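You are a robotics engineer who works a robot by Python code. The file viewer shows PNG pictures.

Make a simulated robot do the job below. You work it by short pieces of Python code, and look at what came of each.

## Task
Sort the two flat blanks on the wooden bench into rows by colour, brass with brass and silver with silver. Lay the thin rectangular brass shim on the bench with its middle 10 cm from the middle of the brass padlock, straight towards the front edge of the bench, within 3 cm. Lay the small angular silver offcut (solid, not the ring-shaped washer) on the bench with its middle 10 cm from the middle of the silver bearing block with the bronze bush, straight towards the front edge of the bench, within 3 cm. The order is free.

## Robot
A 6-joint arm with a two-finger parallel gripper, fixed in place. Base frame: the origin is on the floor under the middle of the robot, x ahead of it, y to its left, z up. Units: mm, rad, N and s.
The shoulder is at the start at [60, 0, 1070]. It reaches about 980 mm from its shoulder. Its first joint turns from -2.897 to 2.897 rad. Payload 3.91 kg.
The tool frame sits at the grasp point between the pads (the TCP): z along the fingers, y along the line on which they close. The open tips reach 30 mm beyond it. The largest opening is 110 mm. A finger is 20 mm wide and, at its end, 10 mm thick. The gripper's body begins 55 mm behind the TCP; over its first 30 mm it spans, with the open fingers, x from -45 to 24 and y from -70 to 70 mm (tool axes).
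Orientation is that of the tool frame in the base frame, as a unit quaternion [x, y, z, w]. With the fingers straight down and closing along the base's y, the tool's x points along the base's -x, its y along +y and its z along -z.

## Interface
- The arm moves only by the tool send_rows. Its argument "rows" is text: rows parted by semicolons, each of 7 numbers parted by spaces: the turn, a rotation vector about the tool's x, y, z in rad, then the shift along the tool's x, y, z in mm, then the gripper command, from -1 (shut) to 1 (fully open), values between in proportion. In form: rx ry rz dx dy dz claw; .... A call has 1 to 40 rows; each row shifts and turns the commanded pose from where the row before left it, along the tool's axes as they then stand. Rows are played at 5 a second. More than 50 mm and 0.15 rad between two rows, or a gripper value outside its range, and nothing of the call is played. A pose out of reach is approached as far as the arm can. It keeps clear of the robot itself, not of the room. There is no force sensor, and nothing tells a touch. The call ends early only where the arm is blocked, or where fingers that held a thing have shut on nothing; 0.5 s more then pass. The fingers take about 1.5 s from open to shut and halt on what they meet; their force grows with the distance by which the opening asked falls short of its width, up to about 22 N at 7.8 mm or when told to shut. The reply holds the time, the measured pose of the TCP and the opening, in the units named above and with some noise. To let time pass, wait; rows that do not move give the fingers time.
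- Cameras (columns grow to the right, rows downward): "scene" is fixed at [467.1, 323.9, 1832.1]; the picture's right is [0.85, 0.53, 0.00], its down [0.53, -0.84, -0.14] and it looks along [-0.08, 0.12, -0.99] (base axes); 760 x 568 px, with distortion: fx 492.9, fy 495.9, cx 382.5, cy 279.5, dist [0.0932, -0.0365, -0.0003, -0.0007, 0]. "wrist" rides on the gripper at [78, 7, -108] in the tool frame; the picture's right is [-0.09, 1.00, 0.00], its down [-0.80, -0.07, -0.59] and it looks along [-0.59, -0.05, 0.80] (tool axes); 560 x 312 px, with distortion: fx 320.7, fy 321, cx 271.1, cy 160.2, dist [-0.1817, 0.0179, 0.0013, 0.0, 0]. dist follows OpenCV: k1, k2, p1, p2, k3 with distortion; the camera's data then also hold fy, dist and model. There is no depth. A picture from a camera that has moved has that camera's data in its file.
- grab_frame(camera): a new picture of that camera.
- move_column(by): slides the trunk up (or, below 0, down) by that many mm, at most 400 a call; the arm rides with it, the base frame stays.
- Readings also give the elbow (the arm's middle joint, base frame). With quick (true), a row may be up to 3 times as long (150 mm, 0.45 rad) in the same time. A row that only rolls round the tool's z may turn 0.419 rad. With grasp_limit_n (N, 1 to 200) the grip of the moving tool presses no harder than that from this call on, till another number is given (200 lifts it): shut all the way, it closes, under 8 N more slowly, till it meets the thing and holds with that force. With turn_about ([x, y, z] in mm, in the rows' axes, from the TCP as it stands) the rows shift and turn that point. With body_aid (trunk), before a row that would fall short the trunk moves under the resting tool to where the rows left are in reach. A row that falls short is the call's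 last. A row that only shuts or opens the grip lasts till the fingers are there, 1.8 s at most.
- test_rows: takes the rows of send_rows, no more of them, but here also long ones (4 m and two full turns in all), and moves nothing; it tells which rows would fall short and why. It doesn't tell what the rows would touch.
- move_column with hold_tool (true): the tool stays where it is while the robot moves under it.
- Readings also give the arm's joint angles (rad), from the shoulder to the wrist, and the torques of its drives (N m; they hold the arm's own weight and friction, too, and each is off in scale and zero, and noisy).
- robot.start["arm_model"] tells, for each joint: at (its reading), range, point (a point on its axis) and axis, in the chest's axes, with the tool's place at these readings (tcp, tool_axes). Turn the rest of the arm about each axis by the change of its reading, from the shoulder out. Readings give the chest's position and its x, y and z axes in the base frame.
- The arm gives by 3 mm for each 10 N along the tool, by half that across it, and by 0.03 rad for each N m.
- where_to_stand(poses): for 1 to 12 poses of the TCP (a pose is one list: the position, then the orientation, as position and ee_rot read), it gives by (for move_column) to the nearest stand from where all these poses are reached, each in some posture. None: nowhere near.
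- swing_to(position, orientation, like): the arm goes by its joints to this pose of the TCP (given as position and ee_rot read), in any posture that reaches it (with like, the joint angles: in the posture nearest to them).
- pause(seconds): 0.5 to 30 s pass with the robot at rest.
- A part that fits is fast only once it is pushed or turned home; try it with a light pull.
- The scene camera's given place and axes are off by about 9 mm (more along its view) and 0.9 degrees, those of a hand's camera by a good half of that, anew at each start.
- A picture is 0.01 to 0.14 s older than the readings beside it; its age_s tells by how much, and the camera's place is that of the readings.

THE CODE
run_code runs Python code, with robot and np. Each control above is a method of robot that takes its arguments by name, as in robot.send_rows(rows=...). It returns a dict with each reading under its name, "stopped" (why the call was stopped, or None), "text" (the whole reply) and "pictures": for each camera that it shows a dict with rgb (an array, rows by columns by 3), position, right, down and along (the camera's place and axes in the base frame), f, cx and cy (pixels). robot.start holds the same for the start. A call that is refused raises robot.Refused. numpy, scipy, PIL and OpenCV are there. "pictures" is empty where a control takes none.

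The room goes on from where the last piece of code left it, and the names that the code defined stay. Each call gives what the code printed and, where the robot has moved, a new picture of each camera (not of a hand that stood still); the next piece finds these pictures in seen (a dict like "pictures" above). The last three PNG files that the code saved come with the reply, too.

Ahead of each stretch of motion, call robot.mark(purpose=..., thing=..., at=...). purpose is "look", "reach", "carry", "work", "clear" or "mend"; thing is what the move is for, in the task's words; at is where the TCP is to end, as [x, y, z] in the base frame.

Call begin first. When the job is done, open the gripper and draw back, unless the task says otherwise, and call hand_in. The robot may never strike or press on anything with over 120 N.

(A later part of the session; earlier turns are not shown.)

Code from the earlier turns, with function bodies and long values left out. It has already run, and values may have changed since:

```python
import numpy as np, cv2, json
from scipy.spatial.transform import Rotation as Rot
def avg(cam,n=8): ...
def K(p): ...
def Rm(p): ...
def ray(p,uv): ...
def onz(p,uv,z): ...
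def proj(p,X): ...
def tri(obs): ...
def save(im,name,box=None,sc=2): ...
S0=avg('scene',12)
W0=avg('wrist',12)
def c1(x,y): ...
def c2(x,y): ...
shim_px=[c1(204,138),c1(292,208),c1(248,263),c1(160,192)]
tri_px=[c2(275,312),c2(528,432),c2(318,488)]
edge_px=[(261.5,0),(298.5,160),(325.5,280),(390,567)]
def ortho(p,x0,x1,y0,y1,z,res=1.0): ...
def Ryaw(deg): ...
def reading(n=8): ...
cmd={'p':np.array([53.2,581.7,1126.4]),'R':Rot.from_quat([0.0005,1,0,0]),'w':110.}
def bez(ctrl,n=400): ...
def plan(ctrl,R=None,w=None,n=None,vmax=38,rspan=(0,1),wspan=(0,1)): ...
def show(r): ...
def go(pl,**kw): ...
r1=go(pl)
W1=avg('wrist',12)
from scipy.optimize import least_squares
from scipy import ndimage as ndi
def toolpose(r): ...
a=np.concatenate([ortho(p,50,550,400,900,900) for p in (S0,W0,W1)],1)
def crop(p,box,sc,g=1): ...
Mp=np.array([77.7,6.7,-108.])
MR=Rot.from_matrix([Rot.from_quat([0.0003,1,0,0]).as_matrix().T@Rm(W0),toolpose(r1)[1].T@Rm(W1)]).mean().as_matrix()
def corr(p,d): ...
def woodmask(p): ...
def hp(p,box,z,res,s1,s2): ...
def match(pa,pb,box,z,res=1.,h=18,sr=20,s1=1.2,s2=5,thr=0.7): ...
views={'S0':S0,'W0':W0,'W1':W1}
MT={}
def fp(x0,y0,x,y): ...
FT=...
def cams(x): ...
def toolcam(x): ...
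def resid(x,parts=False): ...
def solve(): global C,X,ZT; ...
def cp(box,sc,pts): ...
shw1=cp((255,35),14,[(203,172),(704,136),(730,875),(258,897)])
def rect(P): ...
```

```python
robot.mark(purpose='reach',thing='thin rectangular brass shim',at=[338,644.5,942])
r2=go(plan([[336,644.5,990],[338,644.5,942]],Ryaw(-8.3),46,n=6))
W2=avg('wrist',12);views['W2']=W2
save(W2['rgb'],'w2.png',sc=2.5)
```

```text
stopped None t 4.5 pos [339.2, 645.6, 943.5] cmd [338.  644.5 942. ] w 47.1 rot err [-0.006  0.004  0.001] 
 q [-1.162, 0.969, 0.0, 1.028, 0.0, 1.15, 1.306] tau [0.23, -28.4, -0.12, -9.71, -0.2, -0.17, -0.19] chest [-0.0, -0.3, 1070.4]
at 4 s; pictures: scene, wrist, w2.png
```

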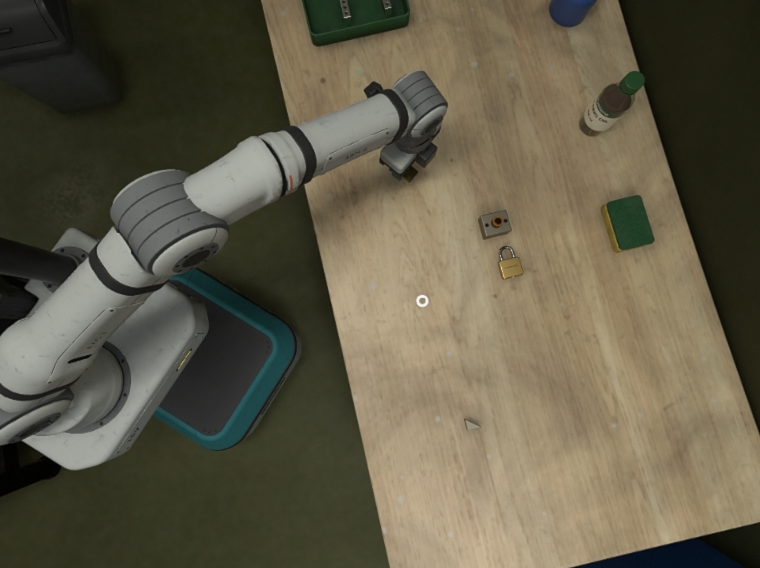

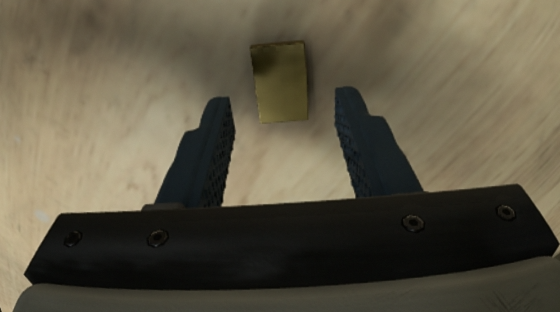

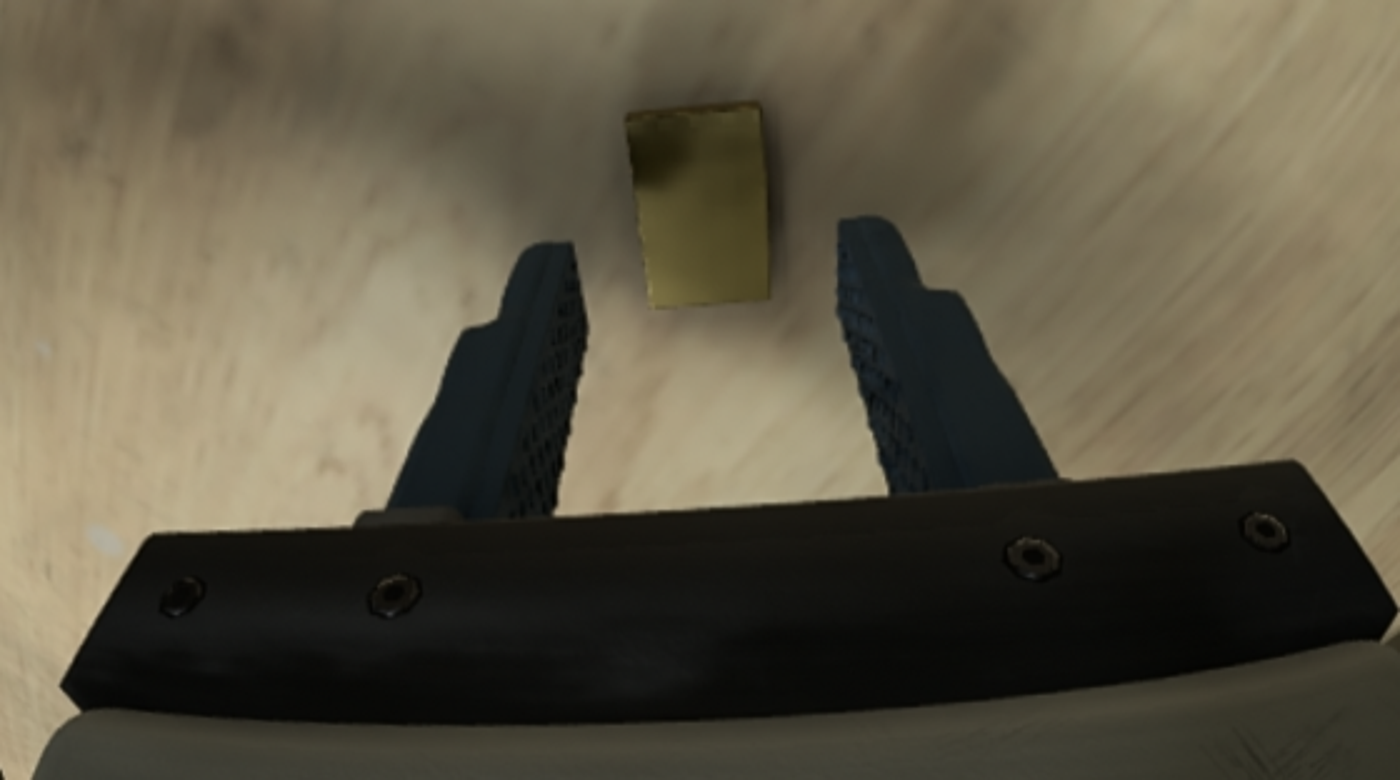

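```python
C['W2']=corr(W2,X[:6])
MT['S0','W0']=match(C['S0'],C['W0'],(-50,400,400,950),ZT,sr=6);MT['S0','W1']=match(C['S0'],C['W1'],(150,600,300,950),ZT,sr=6)
MT['S0','W2']=match(C['S0'],C['W2'],(200,550,400,900),ZT,sr=8)
MT['W1','W2']=match(C['W1'],C['W2'],(200,550,400,900),ZT,res=0.5,h=22,sr=14,s1=0.7,s2=3)
MT['W0','W1']=match(C['W0'],C['W1'],(150,400,400,950),ZT,sr=6,h=14)
for k,m in MT.items(): print(k,len(m),np.median(m[:,4:],0),m[:,5:].std(0))
solve()
save(crop(W2,(235,32,325,132),11,0.7),'sh.png',sc=1)
```

```text
('S0', 'W0') 114 [ 0.983 -0.032  0.022] [0.107 0.123]
('S0', 'W1') 175 [ 0.978  0.06  -0.047] [0.09  0.125]
('S0', 'W2') 66 [ 0.949 -0.865  0.686] [0.446 0.573]
('W1', 'W2') 219 [ 0.972 -0.92   0.711] [0.398 0.545]
('W0', 'W1') 26 [0.968 0.043 0.044] [0.185 0.206]
wrist [ 0.    -0.016  0.    -3.079  4.188  7.99 ] [0.001 0.001 0.001 0.172 0.355 0.799] 
scene [-0.014  0.012  0.014  2.834  2.417  9.714] [0.002 0.002 0.001 1.978 1.717 1.681] 
z etc [877.859   9.645  29.608   0.625] [0.895 0.103 0.496 0.196]
[0.15, 0.12, 0.28, 0.33, 0.48] fing [-0.5  0.  -0.2 -0.7  0.6 -0.2 -0.1  0.6  0.4 -0.2  0.8 -1.  -0.7  0.5
 -0.5  0.9] 
 [[-0.     0.001  0.     0.105 -0.021  0.039]
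 [-0.    -0.     0.    -0.315  0.42  -0.084]
 [ 0.    -0.001 -0.001  0.204 -0.386  0.04 ]]
at 4 s; pictures: sh.png
```

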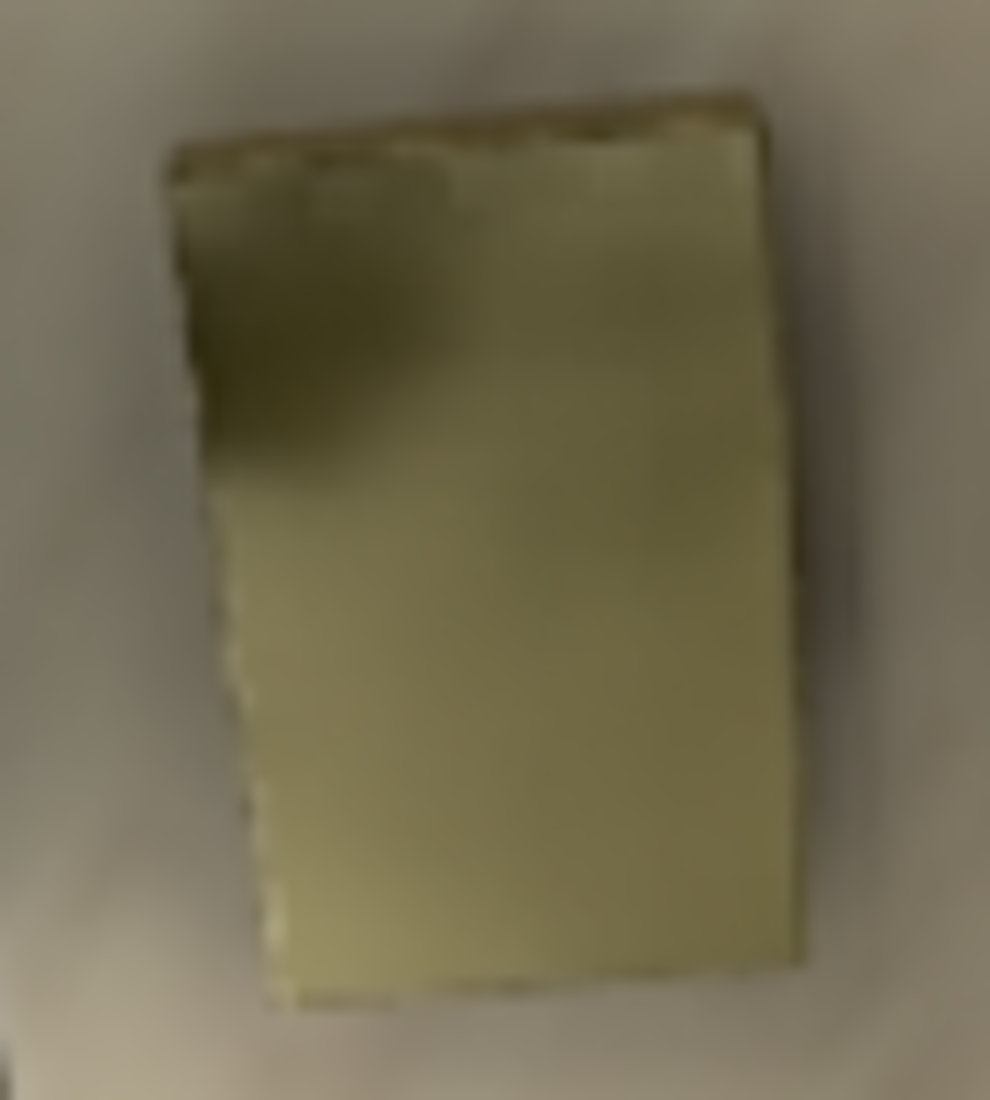

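```python
shw2=cp((235,32),11,[(165,178),(768,120),(805,965),(272,1010)])
for t in(3,4,5,6): print(t,onz(C['W2'],cp((235,32),11,[(465,115)]),ZT),onz(C['W2'],cp((235,32),11,[(465,148)]),ZT+t))
rect(onz(C['W2'],shw2,ZT+4.5));rect(onz(C['W1'],shw1,ZT+4.5))
S=C['S0']
e=onz(S,edge_px,ZT);d=e[-1]-e[0];d/=np.linalg.norm(d);front=np.array([d[1],-d[0],0]);print('front',front)
blk=onz(S,[c1(604,428),c1(728,400),c1(759,503),c1(632,533)],ZT+22);print(blk,blk.mean(0),onz(S,[c1(616,549)],ZT))
blk=blk.mean(0)
pad=onz(S,[c1(757,690),c1(749,660)],ZT+12);print(pad)
pad=pad.mean(0)
T_sh=pad+100*front;T_tr=blk+100*front;print(T_sh,T_tr,'washer',onz(S,[c1(312,855)],ZT+2))
tr=onz(S,tri_px,ZT+4);print(tr,tr.mean(0))
print(robot.where_to_stand(poses=[[T_sh[0],T_sh[1],908]+list(Ryaw(-8).as_quat()),[700,290,908]+list(Ryaw(8).as_quat()),[T_tr[0],T_tr[1],908]+list(Ryaw(8).as_quat())])['text'])
```

```text
3 [[315.983 646.706 877.859]] [[316.705 646.544 880.859]]
4 [[315.983 646.706 877.859]] [[316.423 646.614 881.859]]
5 [[315.983 646.706 877.859]] [[316.141 646.684 882.859]]
6 [[315.983 646.706 877.859]] [[315.858 646.754 883.859]]
[338.532 643.36  882.359] [45.084 28.128 45.012 28.325] -8.42423530203782 -7.63793056700581
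[338.375 643.505 882.359] [44.525 27.666 45.142 28.38 ] -8.35007971861341 -8.604942560371754
front [-0.708 -0.706  0.   ]
[[510.681 636.048 899.859]
 [545.576 669.982 899.859]
 [575.481 641.384 899.859]
 [540.184 606.364 899.859]] [542.98  638.444 899.859] [[539.717 604.386 877.859]]
[[611.767 581.461 889.859]
 [603.492 589.915 889.859]]
[536.807 515.089 889.859] [472.158 567.846 899.859] washer [[499.636 440.122 879.859]]
[[677.57  294.068 881.859]
 [708.729 297.888 881.859]
 [691.314 279.912 881.859]] [692.537 290.623 881.859]
by: 0.0
at 4 s; pictures: scene, wrist
```

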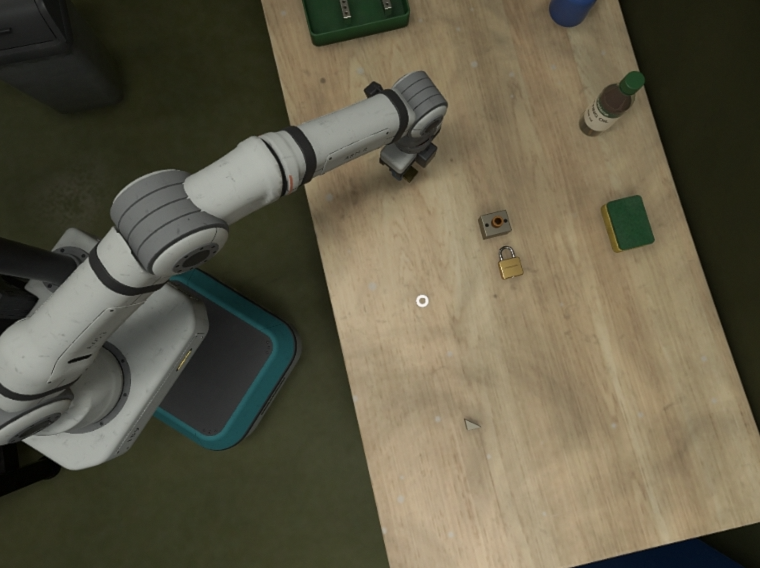

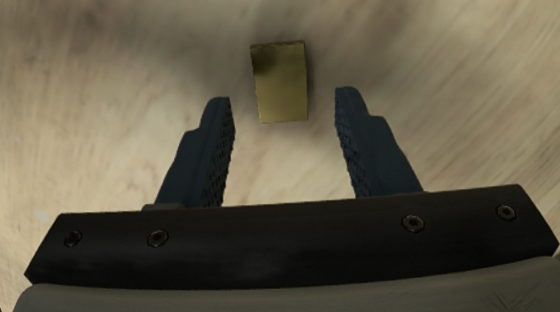

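```python
robot.mark(purpose='reach',thing='thin rectangular brass shim',at=[338.5,643.4,909])
r3=go(plan([[337.6,642.7,907.8]],n=5))
W3=avg('wrist',8);views['W3']=W3;C['W3']=corr(W3,X[:6])
MT['W2','W3']=match(C['W2'],C['W3'],(230,520,450,850),ZT,res=0.5,h=22,sr=14,s1=0.7,s2=3)
MT['W1','W3']=match(C['W1'],C['W3'],(230,520,450,850),ZT,res=0.5,h=22,sr=14,s1=0.7,s2=3)
solve()
save(crop(W3,(180,40,400,200),5,0.7),'w3.png',sc=1)
```

```text
stopped None t 5.8 pos [338.4, 643.2, 910.0] cmd [337.6 642.7 907.8] w 47.1 rot err [0.    0.    0.003] 
 q [-1.164, 0.998, 0.0, 1.063, 0.0, 1.08, 1.306] tau [0.57, -23.81, -0.12, -7.44, -0.26, -0.18, -0.17] chest [-0.2, -0.6, 1070.5]
wrist [-0.    -0.016 -0.001 -3.048  4.188  8.006] [0.001 0.001 0.001 0.165 0.351 0.799] 
scene [-0.015  0.012  0.014  3.488  2.093  9.776] [0.002 0.002 0.001 1.946 1.702 1.604] 
z etc [878.047   9.643  29.601   0.619] [0.858 0.103 0.496 0.196]
[0.15, 0.12, 0.28, 0.33, 0.48, 0.37, 0.4] fing [-0.5 -0.2 -0.2 -0.9  0.7 -0.  -0.1  0.8  0.5 -0.3  0.8 -1.1 -0.6  0.6
 -0.5  1. ] 
 [[-0.     0.001  0.001  0.178  0.049  0.057]
 [-0.     0.     0.001 -0.134  0.469 -0.173]
 [ 0.    -0.    -0.001  0.412 -0.319 -0.086]
 [ 0.    -0.001 -0.001 -0.474 -0.174  0.203]]
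at 6 s; pictures: scene, wrist, w3.png
```

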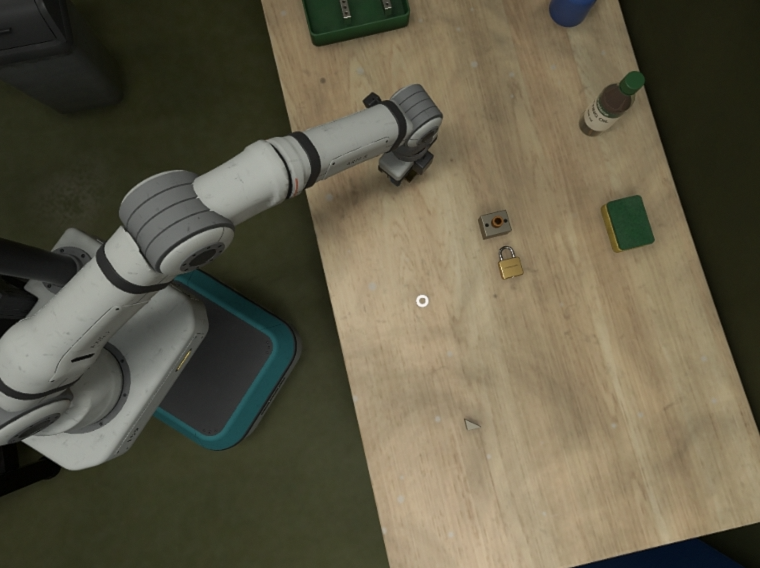

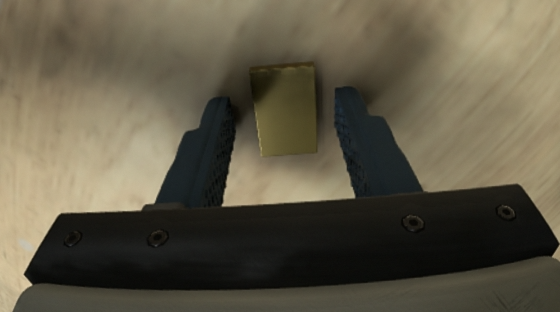

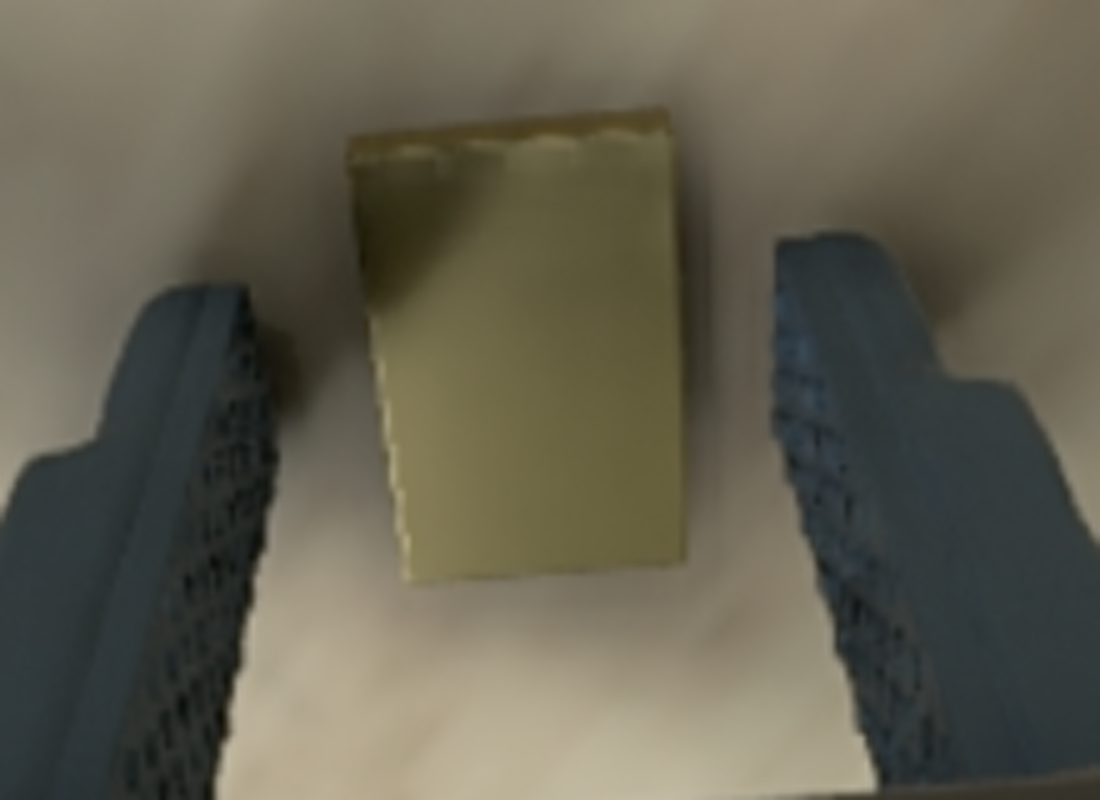

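```python
robot.mark(purpose='reach',thing='thin rectangular brass shim',at=[338.5,643.4,910])
r4=go(plan([cmd['p']+[0,0,0.7]],w=0,n=1))
W4=avg('wrist',4)
save(crop(W4,(180,40,400,200),5,0.7),'w3.png',sc=1)
```

```text
stopped None t 6.8 pos [338.3, 642.7, 910.0] cmd [337.6 642.7 908.5] w 27.0 rot err [0.    0.    0.003] 
 q [-1.162, 0.997, 0.0, 1.065, 0.0, 1.08, 1.306] tau [1.35, -24.87, -0.21, -8.58, -0.42, -0.71, -0.21] chest [-0.3, -0.7, 1070.4]
at 7 s; pictures: scene, wrist, w3.png
```

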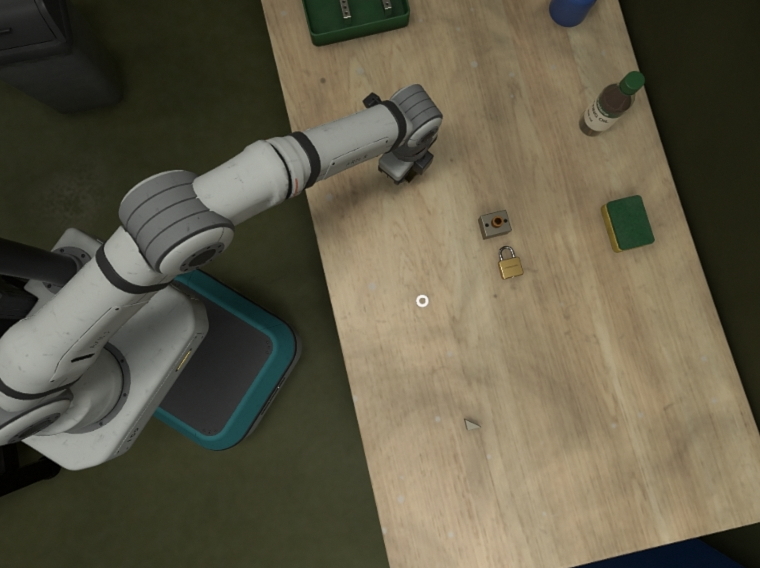

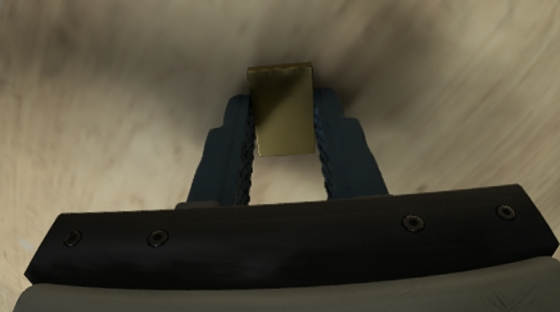

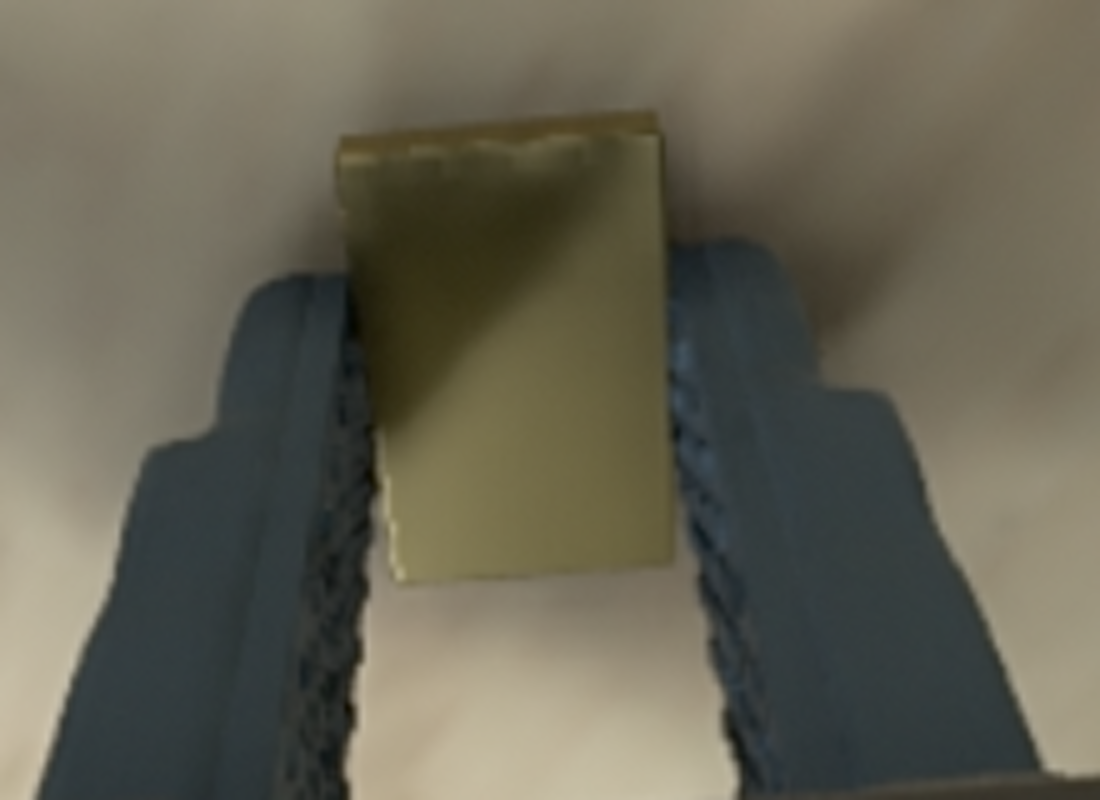

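```python
def chain(*specs):
    keep=dict(cmd);rows=[]
    for a,k in specs:
        p=plan(a,**k);rows.append(p[0]);cmd.update(p[1])
    end=dict(cmd);cmd.update(keep);return '; '.join(rows),end
tx,ty=536.5,514.8
robot.mark(purpose='carry',thing='thin rectangular brass shim',at=[tx,ty,910])
p=cmd['p']
r5=go(plan([p+[0,0,50],p+[10,-6,85],[tx-10,ty+6,995],[tx,ty,960],[tx,ty,909.3]],n=17))
W5=avg('wrist',6)
save(crop(W5,(180,40,400,200),5,0.7),'w3.png',sc=1)
```

```text
stopped None t 10.4 pos [536.4, 516.1, 909.4] cmd [536.5 514.8 909.3] w 27.0 rot err [0.    0.    0.003] 
 q [-0.824, 1.0, 0.0, 1.058, 0.0, 1.084, 0.967] tau [0.12, -26.45, -0.26, -8.66, -0.03, 0.25, -0.22] chest [0.2, -0.2, 1070.4]
at 10 s; pictures: scene, wrist, w3.png
```

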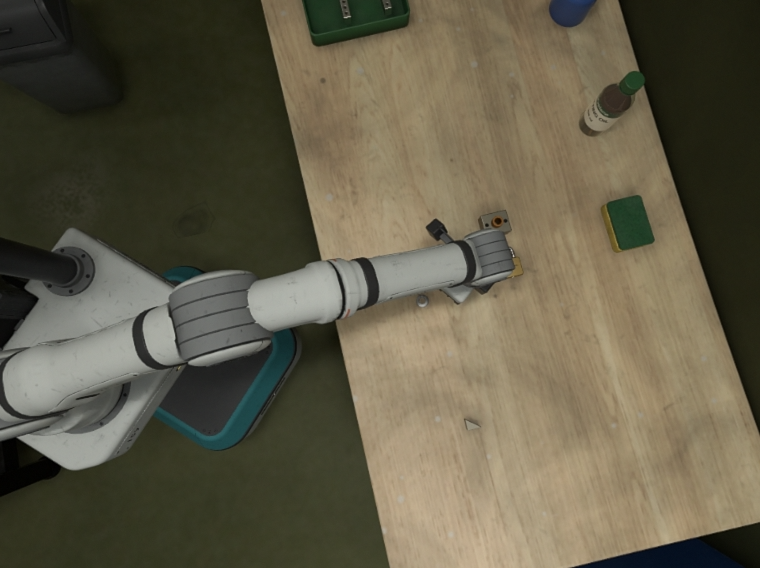

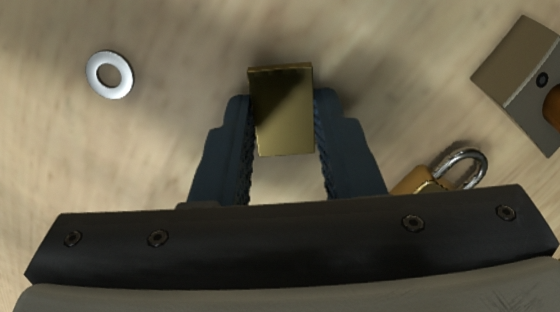

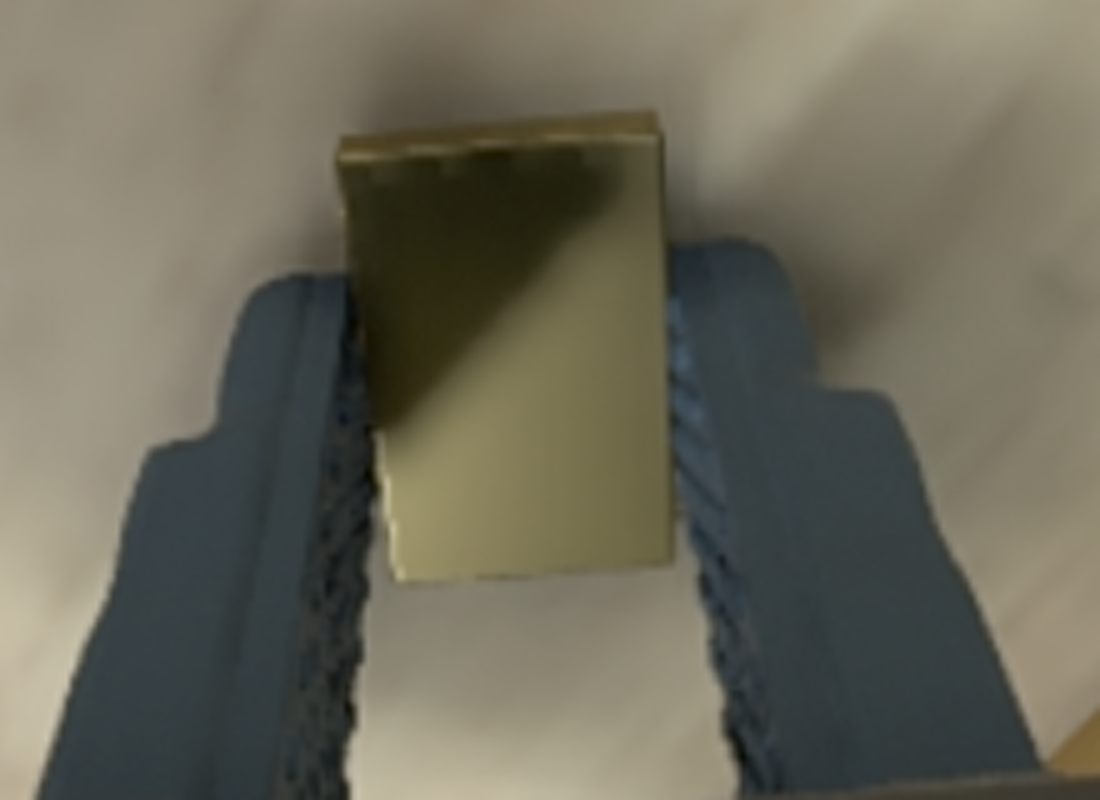

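```python
robot.mark(purpose='clear',thing='thin rectangular brass shim',at=[tx,ty,945])
r6=go(chain(([cmd['p']+[0,0,0.3]],dict(w=42,n=1)),([[tx,ty,945]],dict(n=3))))
print('width',r6['width'])
if r6['stopped'] is None and r6['width']>36:
    robot.mark(purpose='reach',thing='small angular silver offcut',at=[690,287.7,942])
    r7=go(plan([[tx+30,ty-45,985],[680,302,995],[690,287.7,942]],Ryaw(7),n=12))
    W7=avg('wrist',12);S7=avg('scene',8)
    save(crop(W7,(235,40,325,130),11,0.7),'w3.png',sc=1)
```

```text
stopped None t 11.8 pos [536.6, 514.0, 944.9] cmd [536.5 514.8 945. ] w 42.1 rot err [ 0.002 -0.     0.003] 
 q [-0.824, 0.956, 0.0, 1.044, 0.0, 1.141, 0.967] tau [0.43, -27.12, -0.17, -9.9, -0.19, -0.06, -0.18] chest [-0.0, -0.3, 1070.4]
width 42.1
stopped None t 14.7 pos [690.2, 287.7, 942.0] cmd [690.  287.7 942. ] w 42.1 rot err [ 0.002  0.002 -0.004] 
 q [-0.428, 0.937, 0.0, 1.096, 0.0, 1.11, 0.311] tau [0.36, -27.96, -0.26, -9.62, -0.24, -0.16, -0.15] chest [0.2, -0.3, 1070.4]
at 15 s; pictures: scene, wrist, w3.png
```

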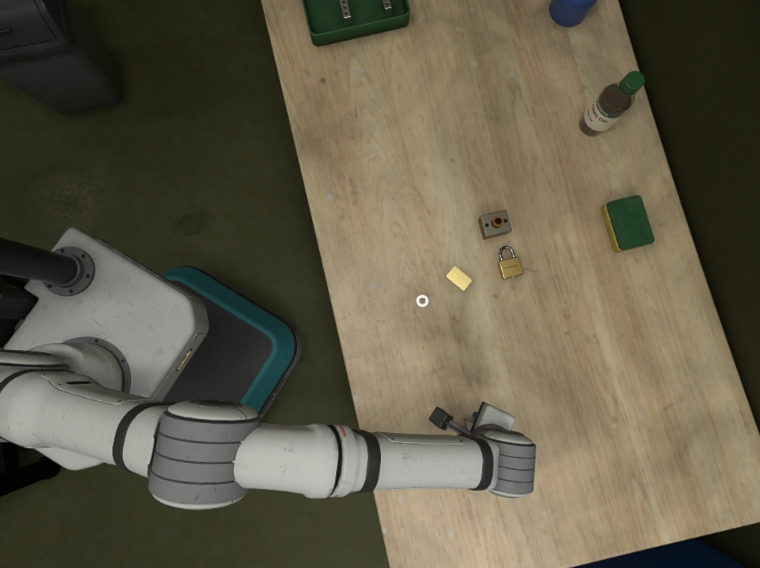

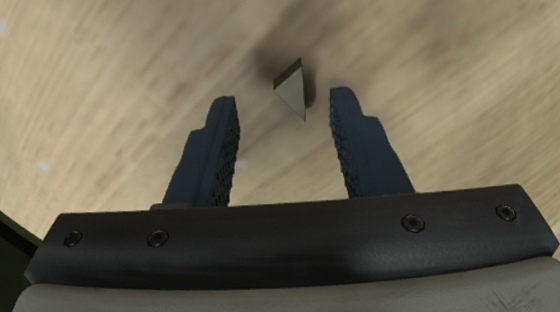

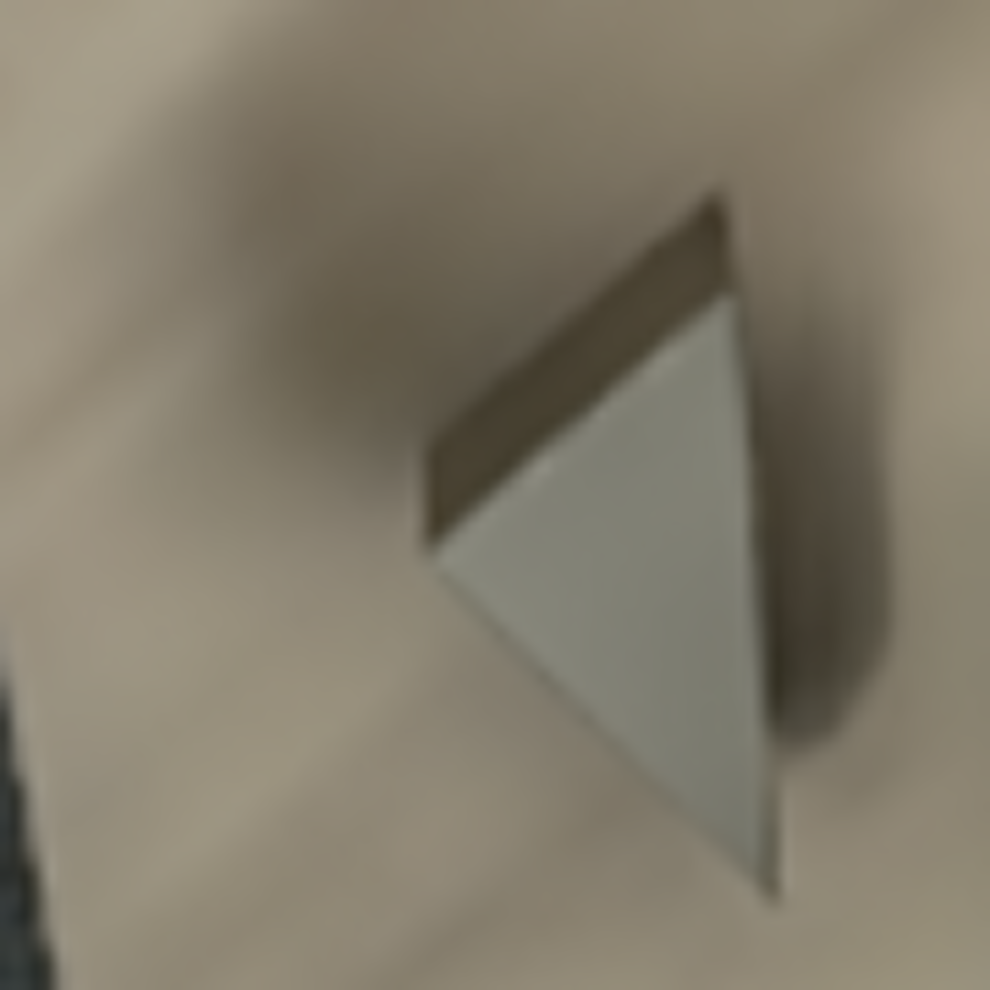

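```python
views['W5']=W5;views['W7']=W7
for k in('W5','W7'): C[k]=corr(views[k],X[:6])
C['W5']['excl']=[[(385,200),(430,140),(465,70),(520,5),(560,5),(560,200)],[(80,45),(140,45),(140,105),(80,105)]]
C['W7']['excl']=[[(245,30),(325,30),(325,130),(245,130)]]
MT['S0','W5']=match(C['S0'],C['W5'],(400,750,250,750),ZT,sr=8)
MT['S0','W7']=match(C['S0'],C['W7'],(550,950,0,600),ZT,sr=8)
for k in (('S0','W5'),('S0','W7')): m=MT[k];print(k,len(m),np.median(m[:,4:],0))
solve()
top=cp((235,40),11,[(737,290),(782,915),(424,555)]);bot=cp((235,40),11,[(724,183),(422,450)])
print(onz(C['W7'],bot,ZT))
for t in(8,10,12): print(t,onz(C['W7'],top,ZT+t))
A,B,Cc=onz(C['W7'],top,ZT+11);u=(B-A)/np.linalg.norm(B-A);foot=A+u*((Cc-A)@u)
G=(foot+Cc)/2;yaw=np.degrees(np.arctan2(u[1],u[0]));cen=(A+B+Cc)/3;print('G',G,'yaw',yaw,'h',np.linalg.norm(foot-Cc),'centroid',cen)
```

```text
('S0', 'W5') 14 [0.961 0.084 0.489]
('S0', 'W7') 67 [ 0.955  2.353 -0.965]
wrist [-0.    -0.017  0.    -2.943  4.154  8.02 ] [0.001 0.001 0.001 0.146 0.347 0.793] 
scene [-0.014  0.01   0.015  4.834  1.539 12.593] [0.001 0.002 0.001 1.582 1.32  1.007] 
z etc [879.094   9.642  29.588   0.611] [0.803 0.103 0.496 0.194]
[0.16, 0.13, 0.28, 0.33, 0.52, 0.36, 0.4, 0.17, 0.19] fing [-0.4  0.1 -0.1 -0.7  0.7 -0.3 -0.   0.5  0.5 -0.2  0.9 -1.  -0.7  0.5
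 -0.5  0.9] 
 [[-0.001  0.002  0.     0.504  0.159  0.418]
 [-0.     0.     0.    -0.155  0.41  -0.234]
 [ 0.    -0.    -0.001  0.282 -0.258 -0.475]
 [ 0.    -0.002 -0.001 -0.593 -0.04  -0.29 ]
 [ 0.001 -0.     0.    -0.085 -0.381 -0.079]
 [-0.001 -0.001  0.001 -0.151  0.159  0.675]]
[[672.86  296.323 879.094]
 [687.024 282.161 879.094]]
8 [[675.378 296.562 887.094]
 [708.598 301.116 887.094]
 [689.158 282.372 887.094]]
10 [[674.665 296.381 889.094]
 [707.462 300.877 889.094]
 [688.27  282.37  889.094]]
12 [[673.951 296.199 891.094]
 [706.327 300.637 891.094]
 [687.381 282.369 891.094]]
G [686.764 290.111 890.094] yaw 7.805660956258387 h 15.627259103989518 centroid [689.676 293.139 890.094]
at 15 s; pictures: none, as the robot has not moved
```

```python
robot.mark(purpose='reach',thing='small angular silver offcut',at=[686.5,290.1,911.5])
r8=go(chain(([[686.5,290.1,925],[686.5,290.1,911.3]],dict(R=Ryaw(7.9),w=32,n=5)),([[686.5,290.1,911.2]],dict(w=0,n=1))))
W8=avg('wrist',4)
save(crop(W8,(180,40,400,200),5,0.7),'w3.png',sc=1)
```

```text
stopped None t 16.5 pos [687.5, 289.1, 910.3] cmd [686.5 290.1 911.2] w 14.7 rot err [-0.002  0.002  0.   ] 
 q [-0.433, 0.967, 0.0, 1.122, 0.0, 1.056, 0.291] tau [0.7, -27.79, -0.23, -9.87, -0.21, -0.1, -0.19] chest [0.2, -0.2, 1070.4]
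at 17 s; pictures: scene, wrist, w3.png
```

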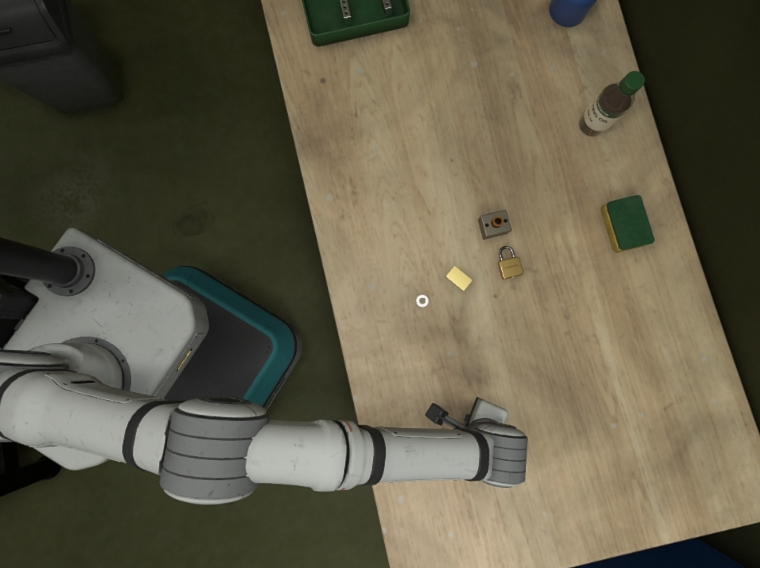

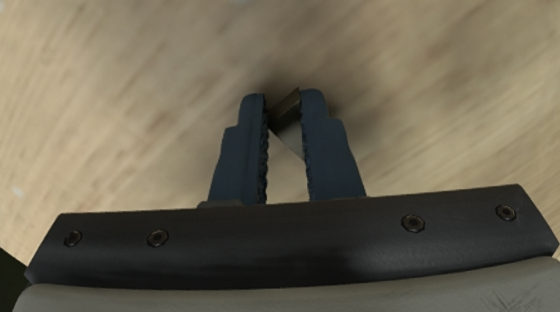

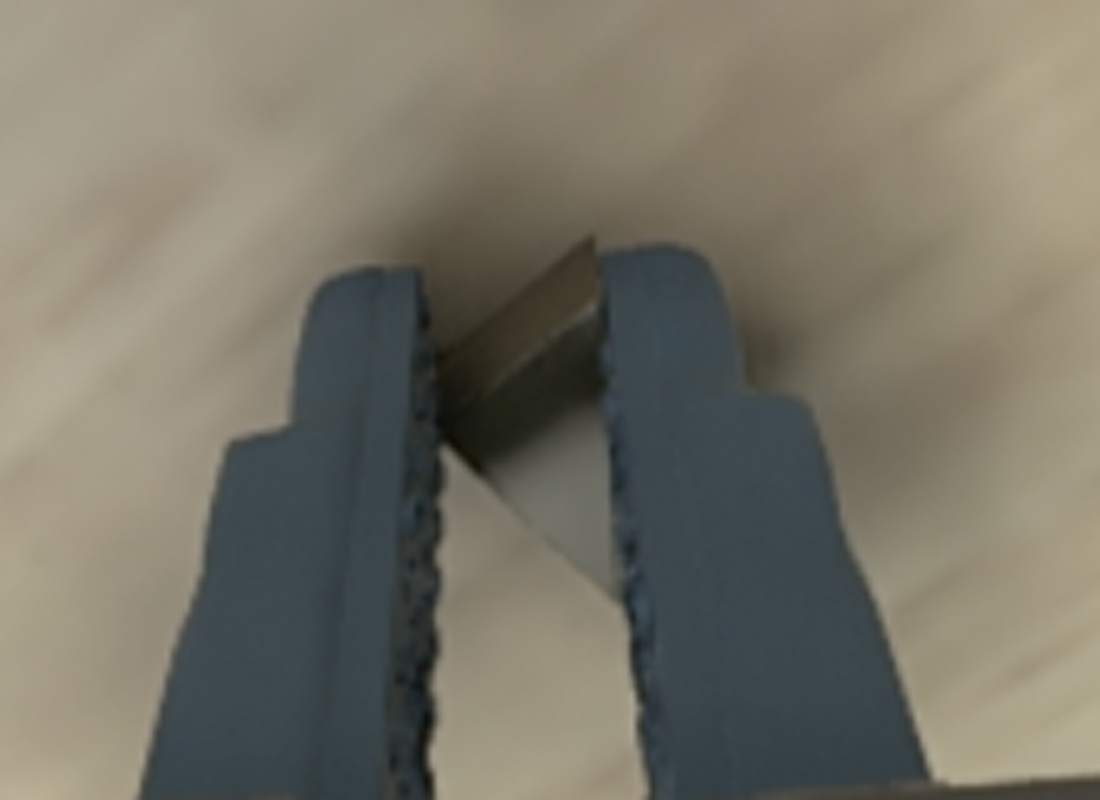

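```python
S=C['S0']
e=onz(S,edge_px,ZT);d=e[-1]-e[0];d/=np.linalg.norm(d);front=np.array([d[1],-d[0],0])
blk=onz(S,[c1(604,428),c1(728,400),c1(759,503),c1(632,533)],ZT+27).mean(0);T_tr=blk+100*front;print(front,blk,T_tr)
ux,uy=T_tr[0]-2,T_tr[1]-2
robot.mark(purpose='carry',thing='small angular silver offcut',at=[float(ux),float(uy),910])
p=cmd['p']
r9=go(plan([p+[0,0,55],p+[-10,12,95],[ux+10,uy-12,1005],[ux,uy,965],[ux,uy,909.8]],n=19))
W9=avg('wrist',4)
save(crop(W9,(180,40,400,200),5,0.7),'w3.png',sc=1)
```

```text
[-0.708 -0.706  0.   ] [541.283 636.803 906.094] [470.454 566.212 906.094]
stopped None t 20.7 pos [468.4, 565.0, 908.8] cmd [468.454 564.212 909.8  ] w 14.7 rot err [-0.     0.002  0.002] 
 q [-0.944, 0.986, 0.0, 1.084, 0.002, 1.073, 0.803] tau [0.7, -25.84, -0.17, -9.2, -0.1, -0.2, -0.22] chest [-0.0, -0.3, 1070.4]
at 21 s; pictures: scene, wrist, w3.png
```

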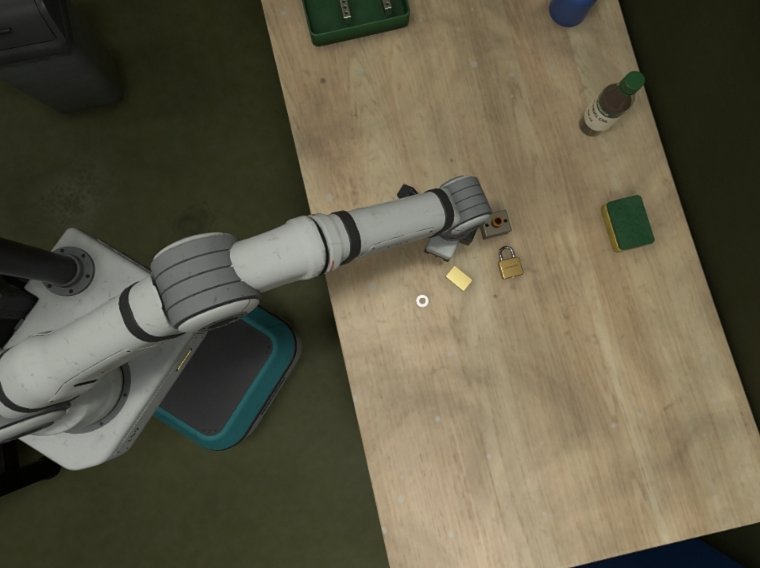

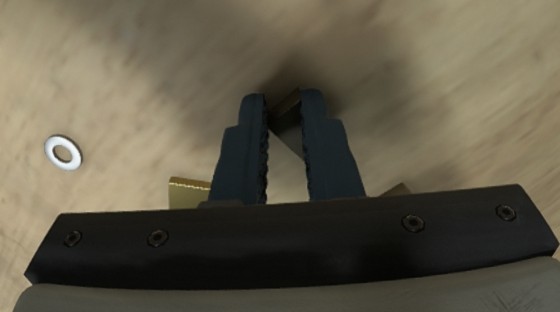

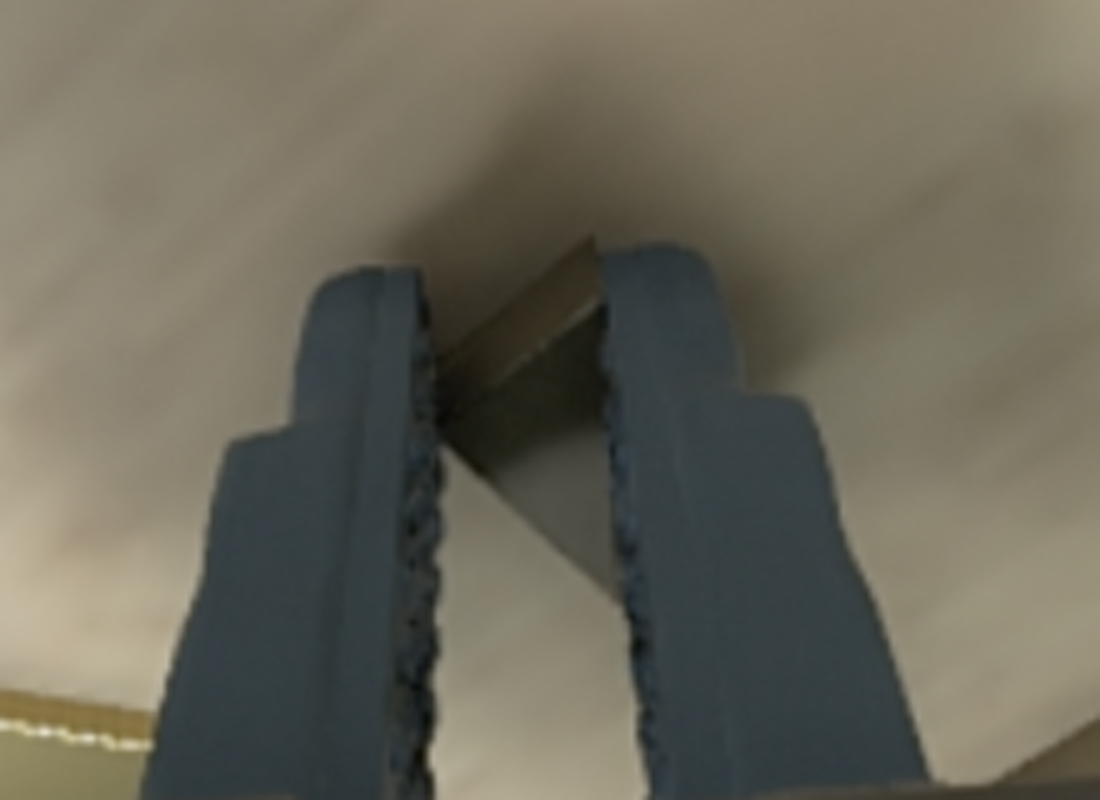

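```python
robot.mark(purpose='clear',thing='small angular silver offcut',at=[370,560,1070])
p=cmd['p']
r10=go(chain(([p+[0,0,0.3]],dict(w=34,n=1)),([p+[0,0,70],p+[-5,0,130],[370,560,1070]],dict(w=110,n=10,wspan=(0.3,1)))))
S10=avg('scene',8);W10=avg('wrist',4)
save(S10['rgb'],'s1.png',(400,190,540,330),7)
save(np.abs(S10['rgb']-S0['rgb'])*3,'diff.png',sc=1.3)
```

```text
stopped None t 23.8 pos [370.8, 559.9, 1070.6] cmd [ 370.  560. 1070.] w 110.2 rot err [ 0.006 -0.002  0.004] 
 q [-1.065, 0.672, 0.0, 1.232, 0.002, 1.236, 0.923] tau [0.84, -23.99, -0.29, -10.63, -0.07, -0.01, -0.24] chest [0.2, -0.1, 1070.4]
at 24 s; pictures: scene, wrist, s1.png, diff.png
```

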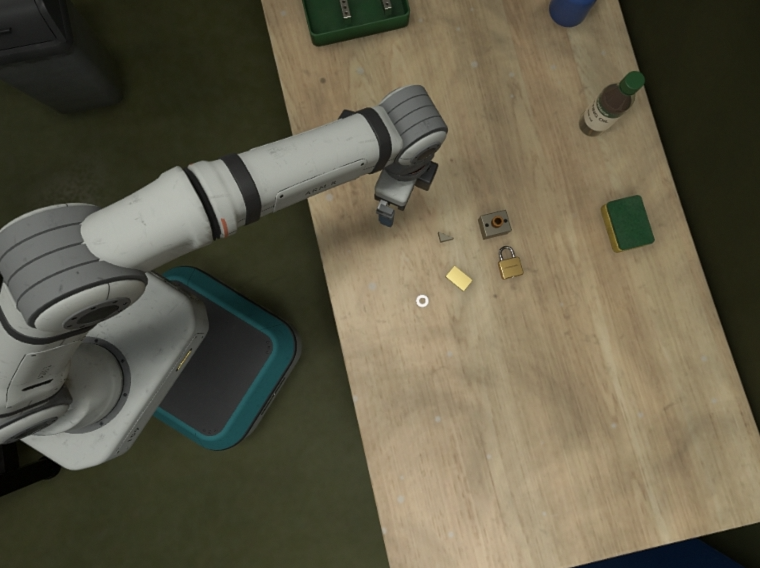

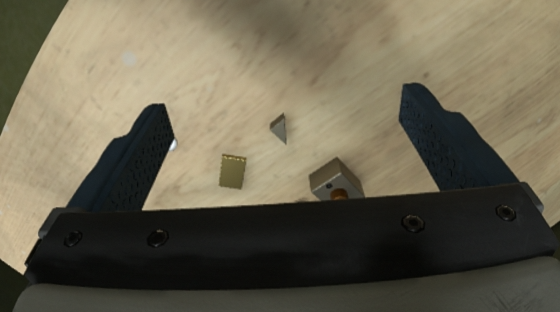

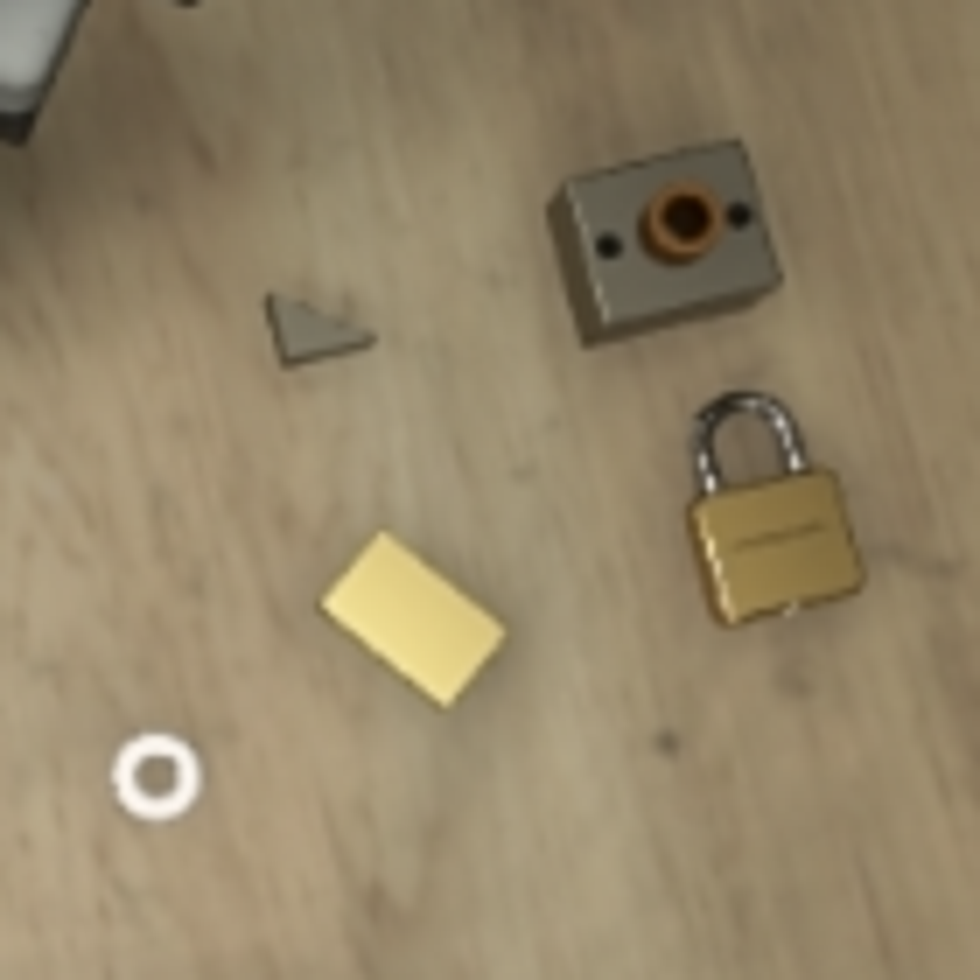

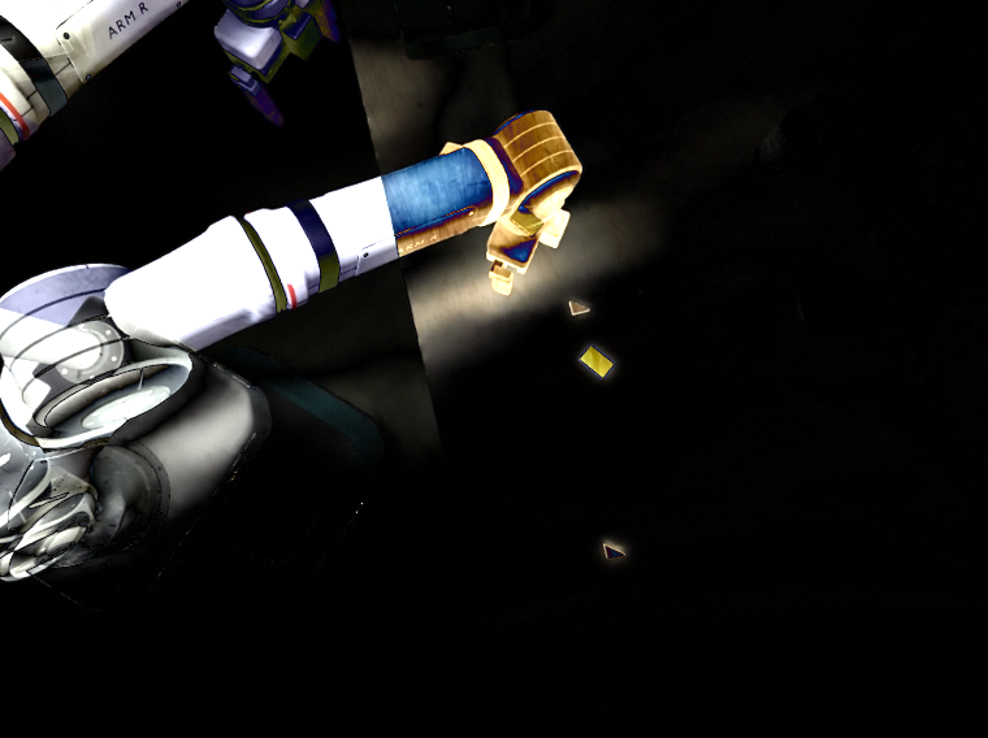

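```python
f=lambda pts,h: onz(S,cp((400,190),7,pts),ZT+h).mean(0)
side=np.array([-front[1],front[0],0])
shm=f([(384,531),(506,632),(446,709),(320,604)],5);off=f([(275,290),(380,336),(290,362)],12)
for n,a,b in (('shim vs padlock body',shm,f([(780,545)],14)),('shim vs whole padlock',shm,f([(768,503)],10)),('offcut vs block',off,f([(567,180),(741,138),(784,282),(603,323)],27))):
    print(n,'towards front %.1f, sideways %.1f'%((a-b)@front,(a-b)@side))
```

```text
shim vs padlock body towards front 99.4, sideways -4.4
shim vs whole padlock towards front 100.5, sideways 7.8
offcut vs block towards front 97.8, sideways 0.7
at 24 s; pictures: none, as the robot has not moved
```

Request:
hand_in()

```text
Handed in.
```

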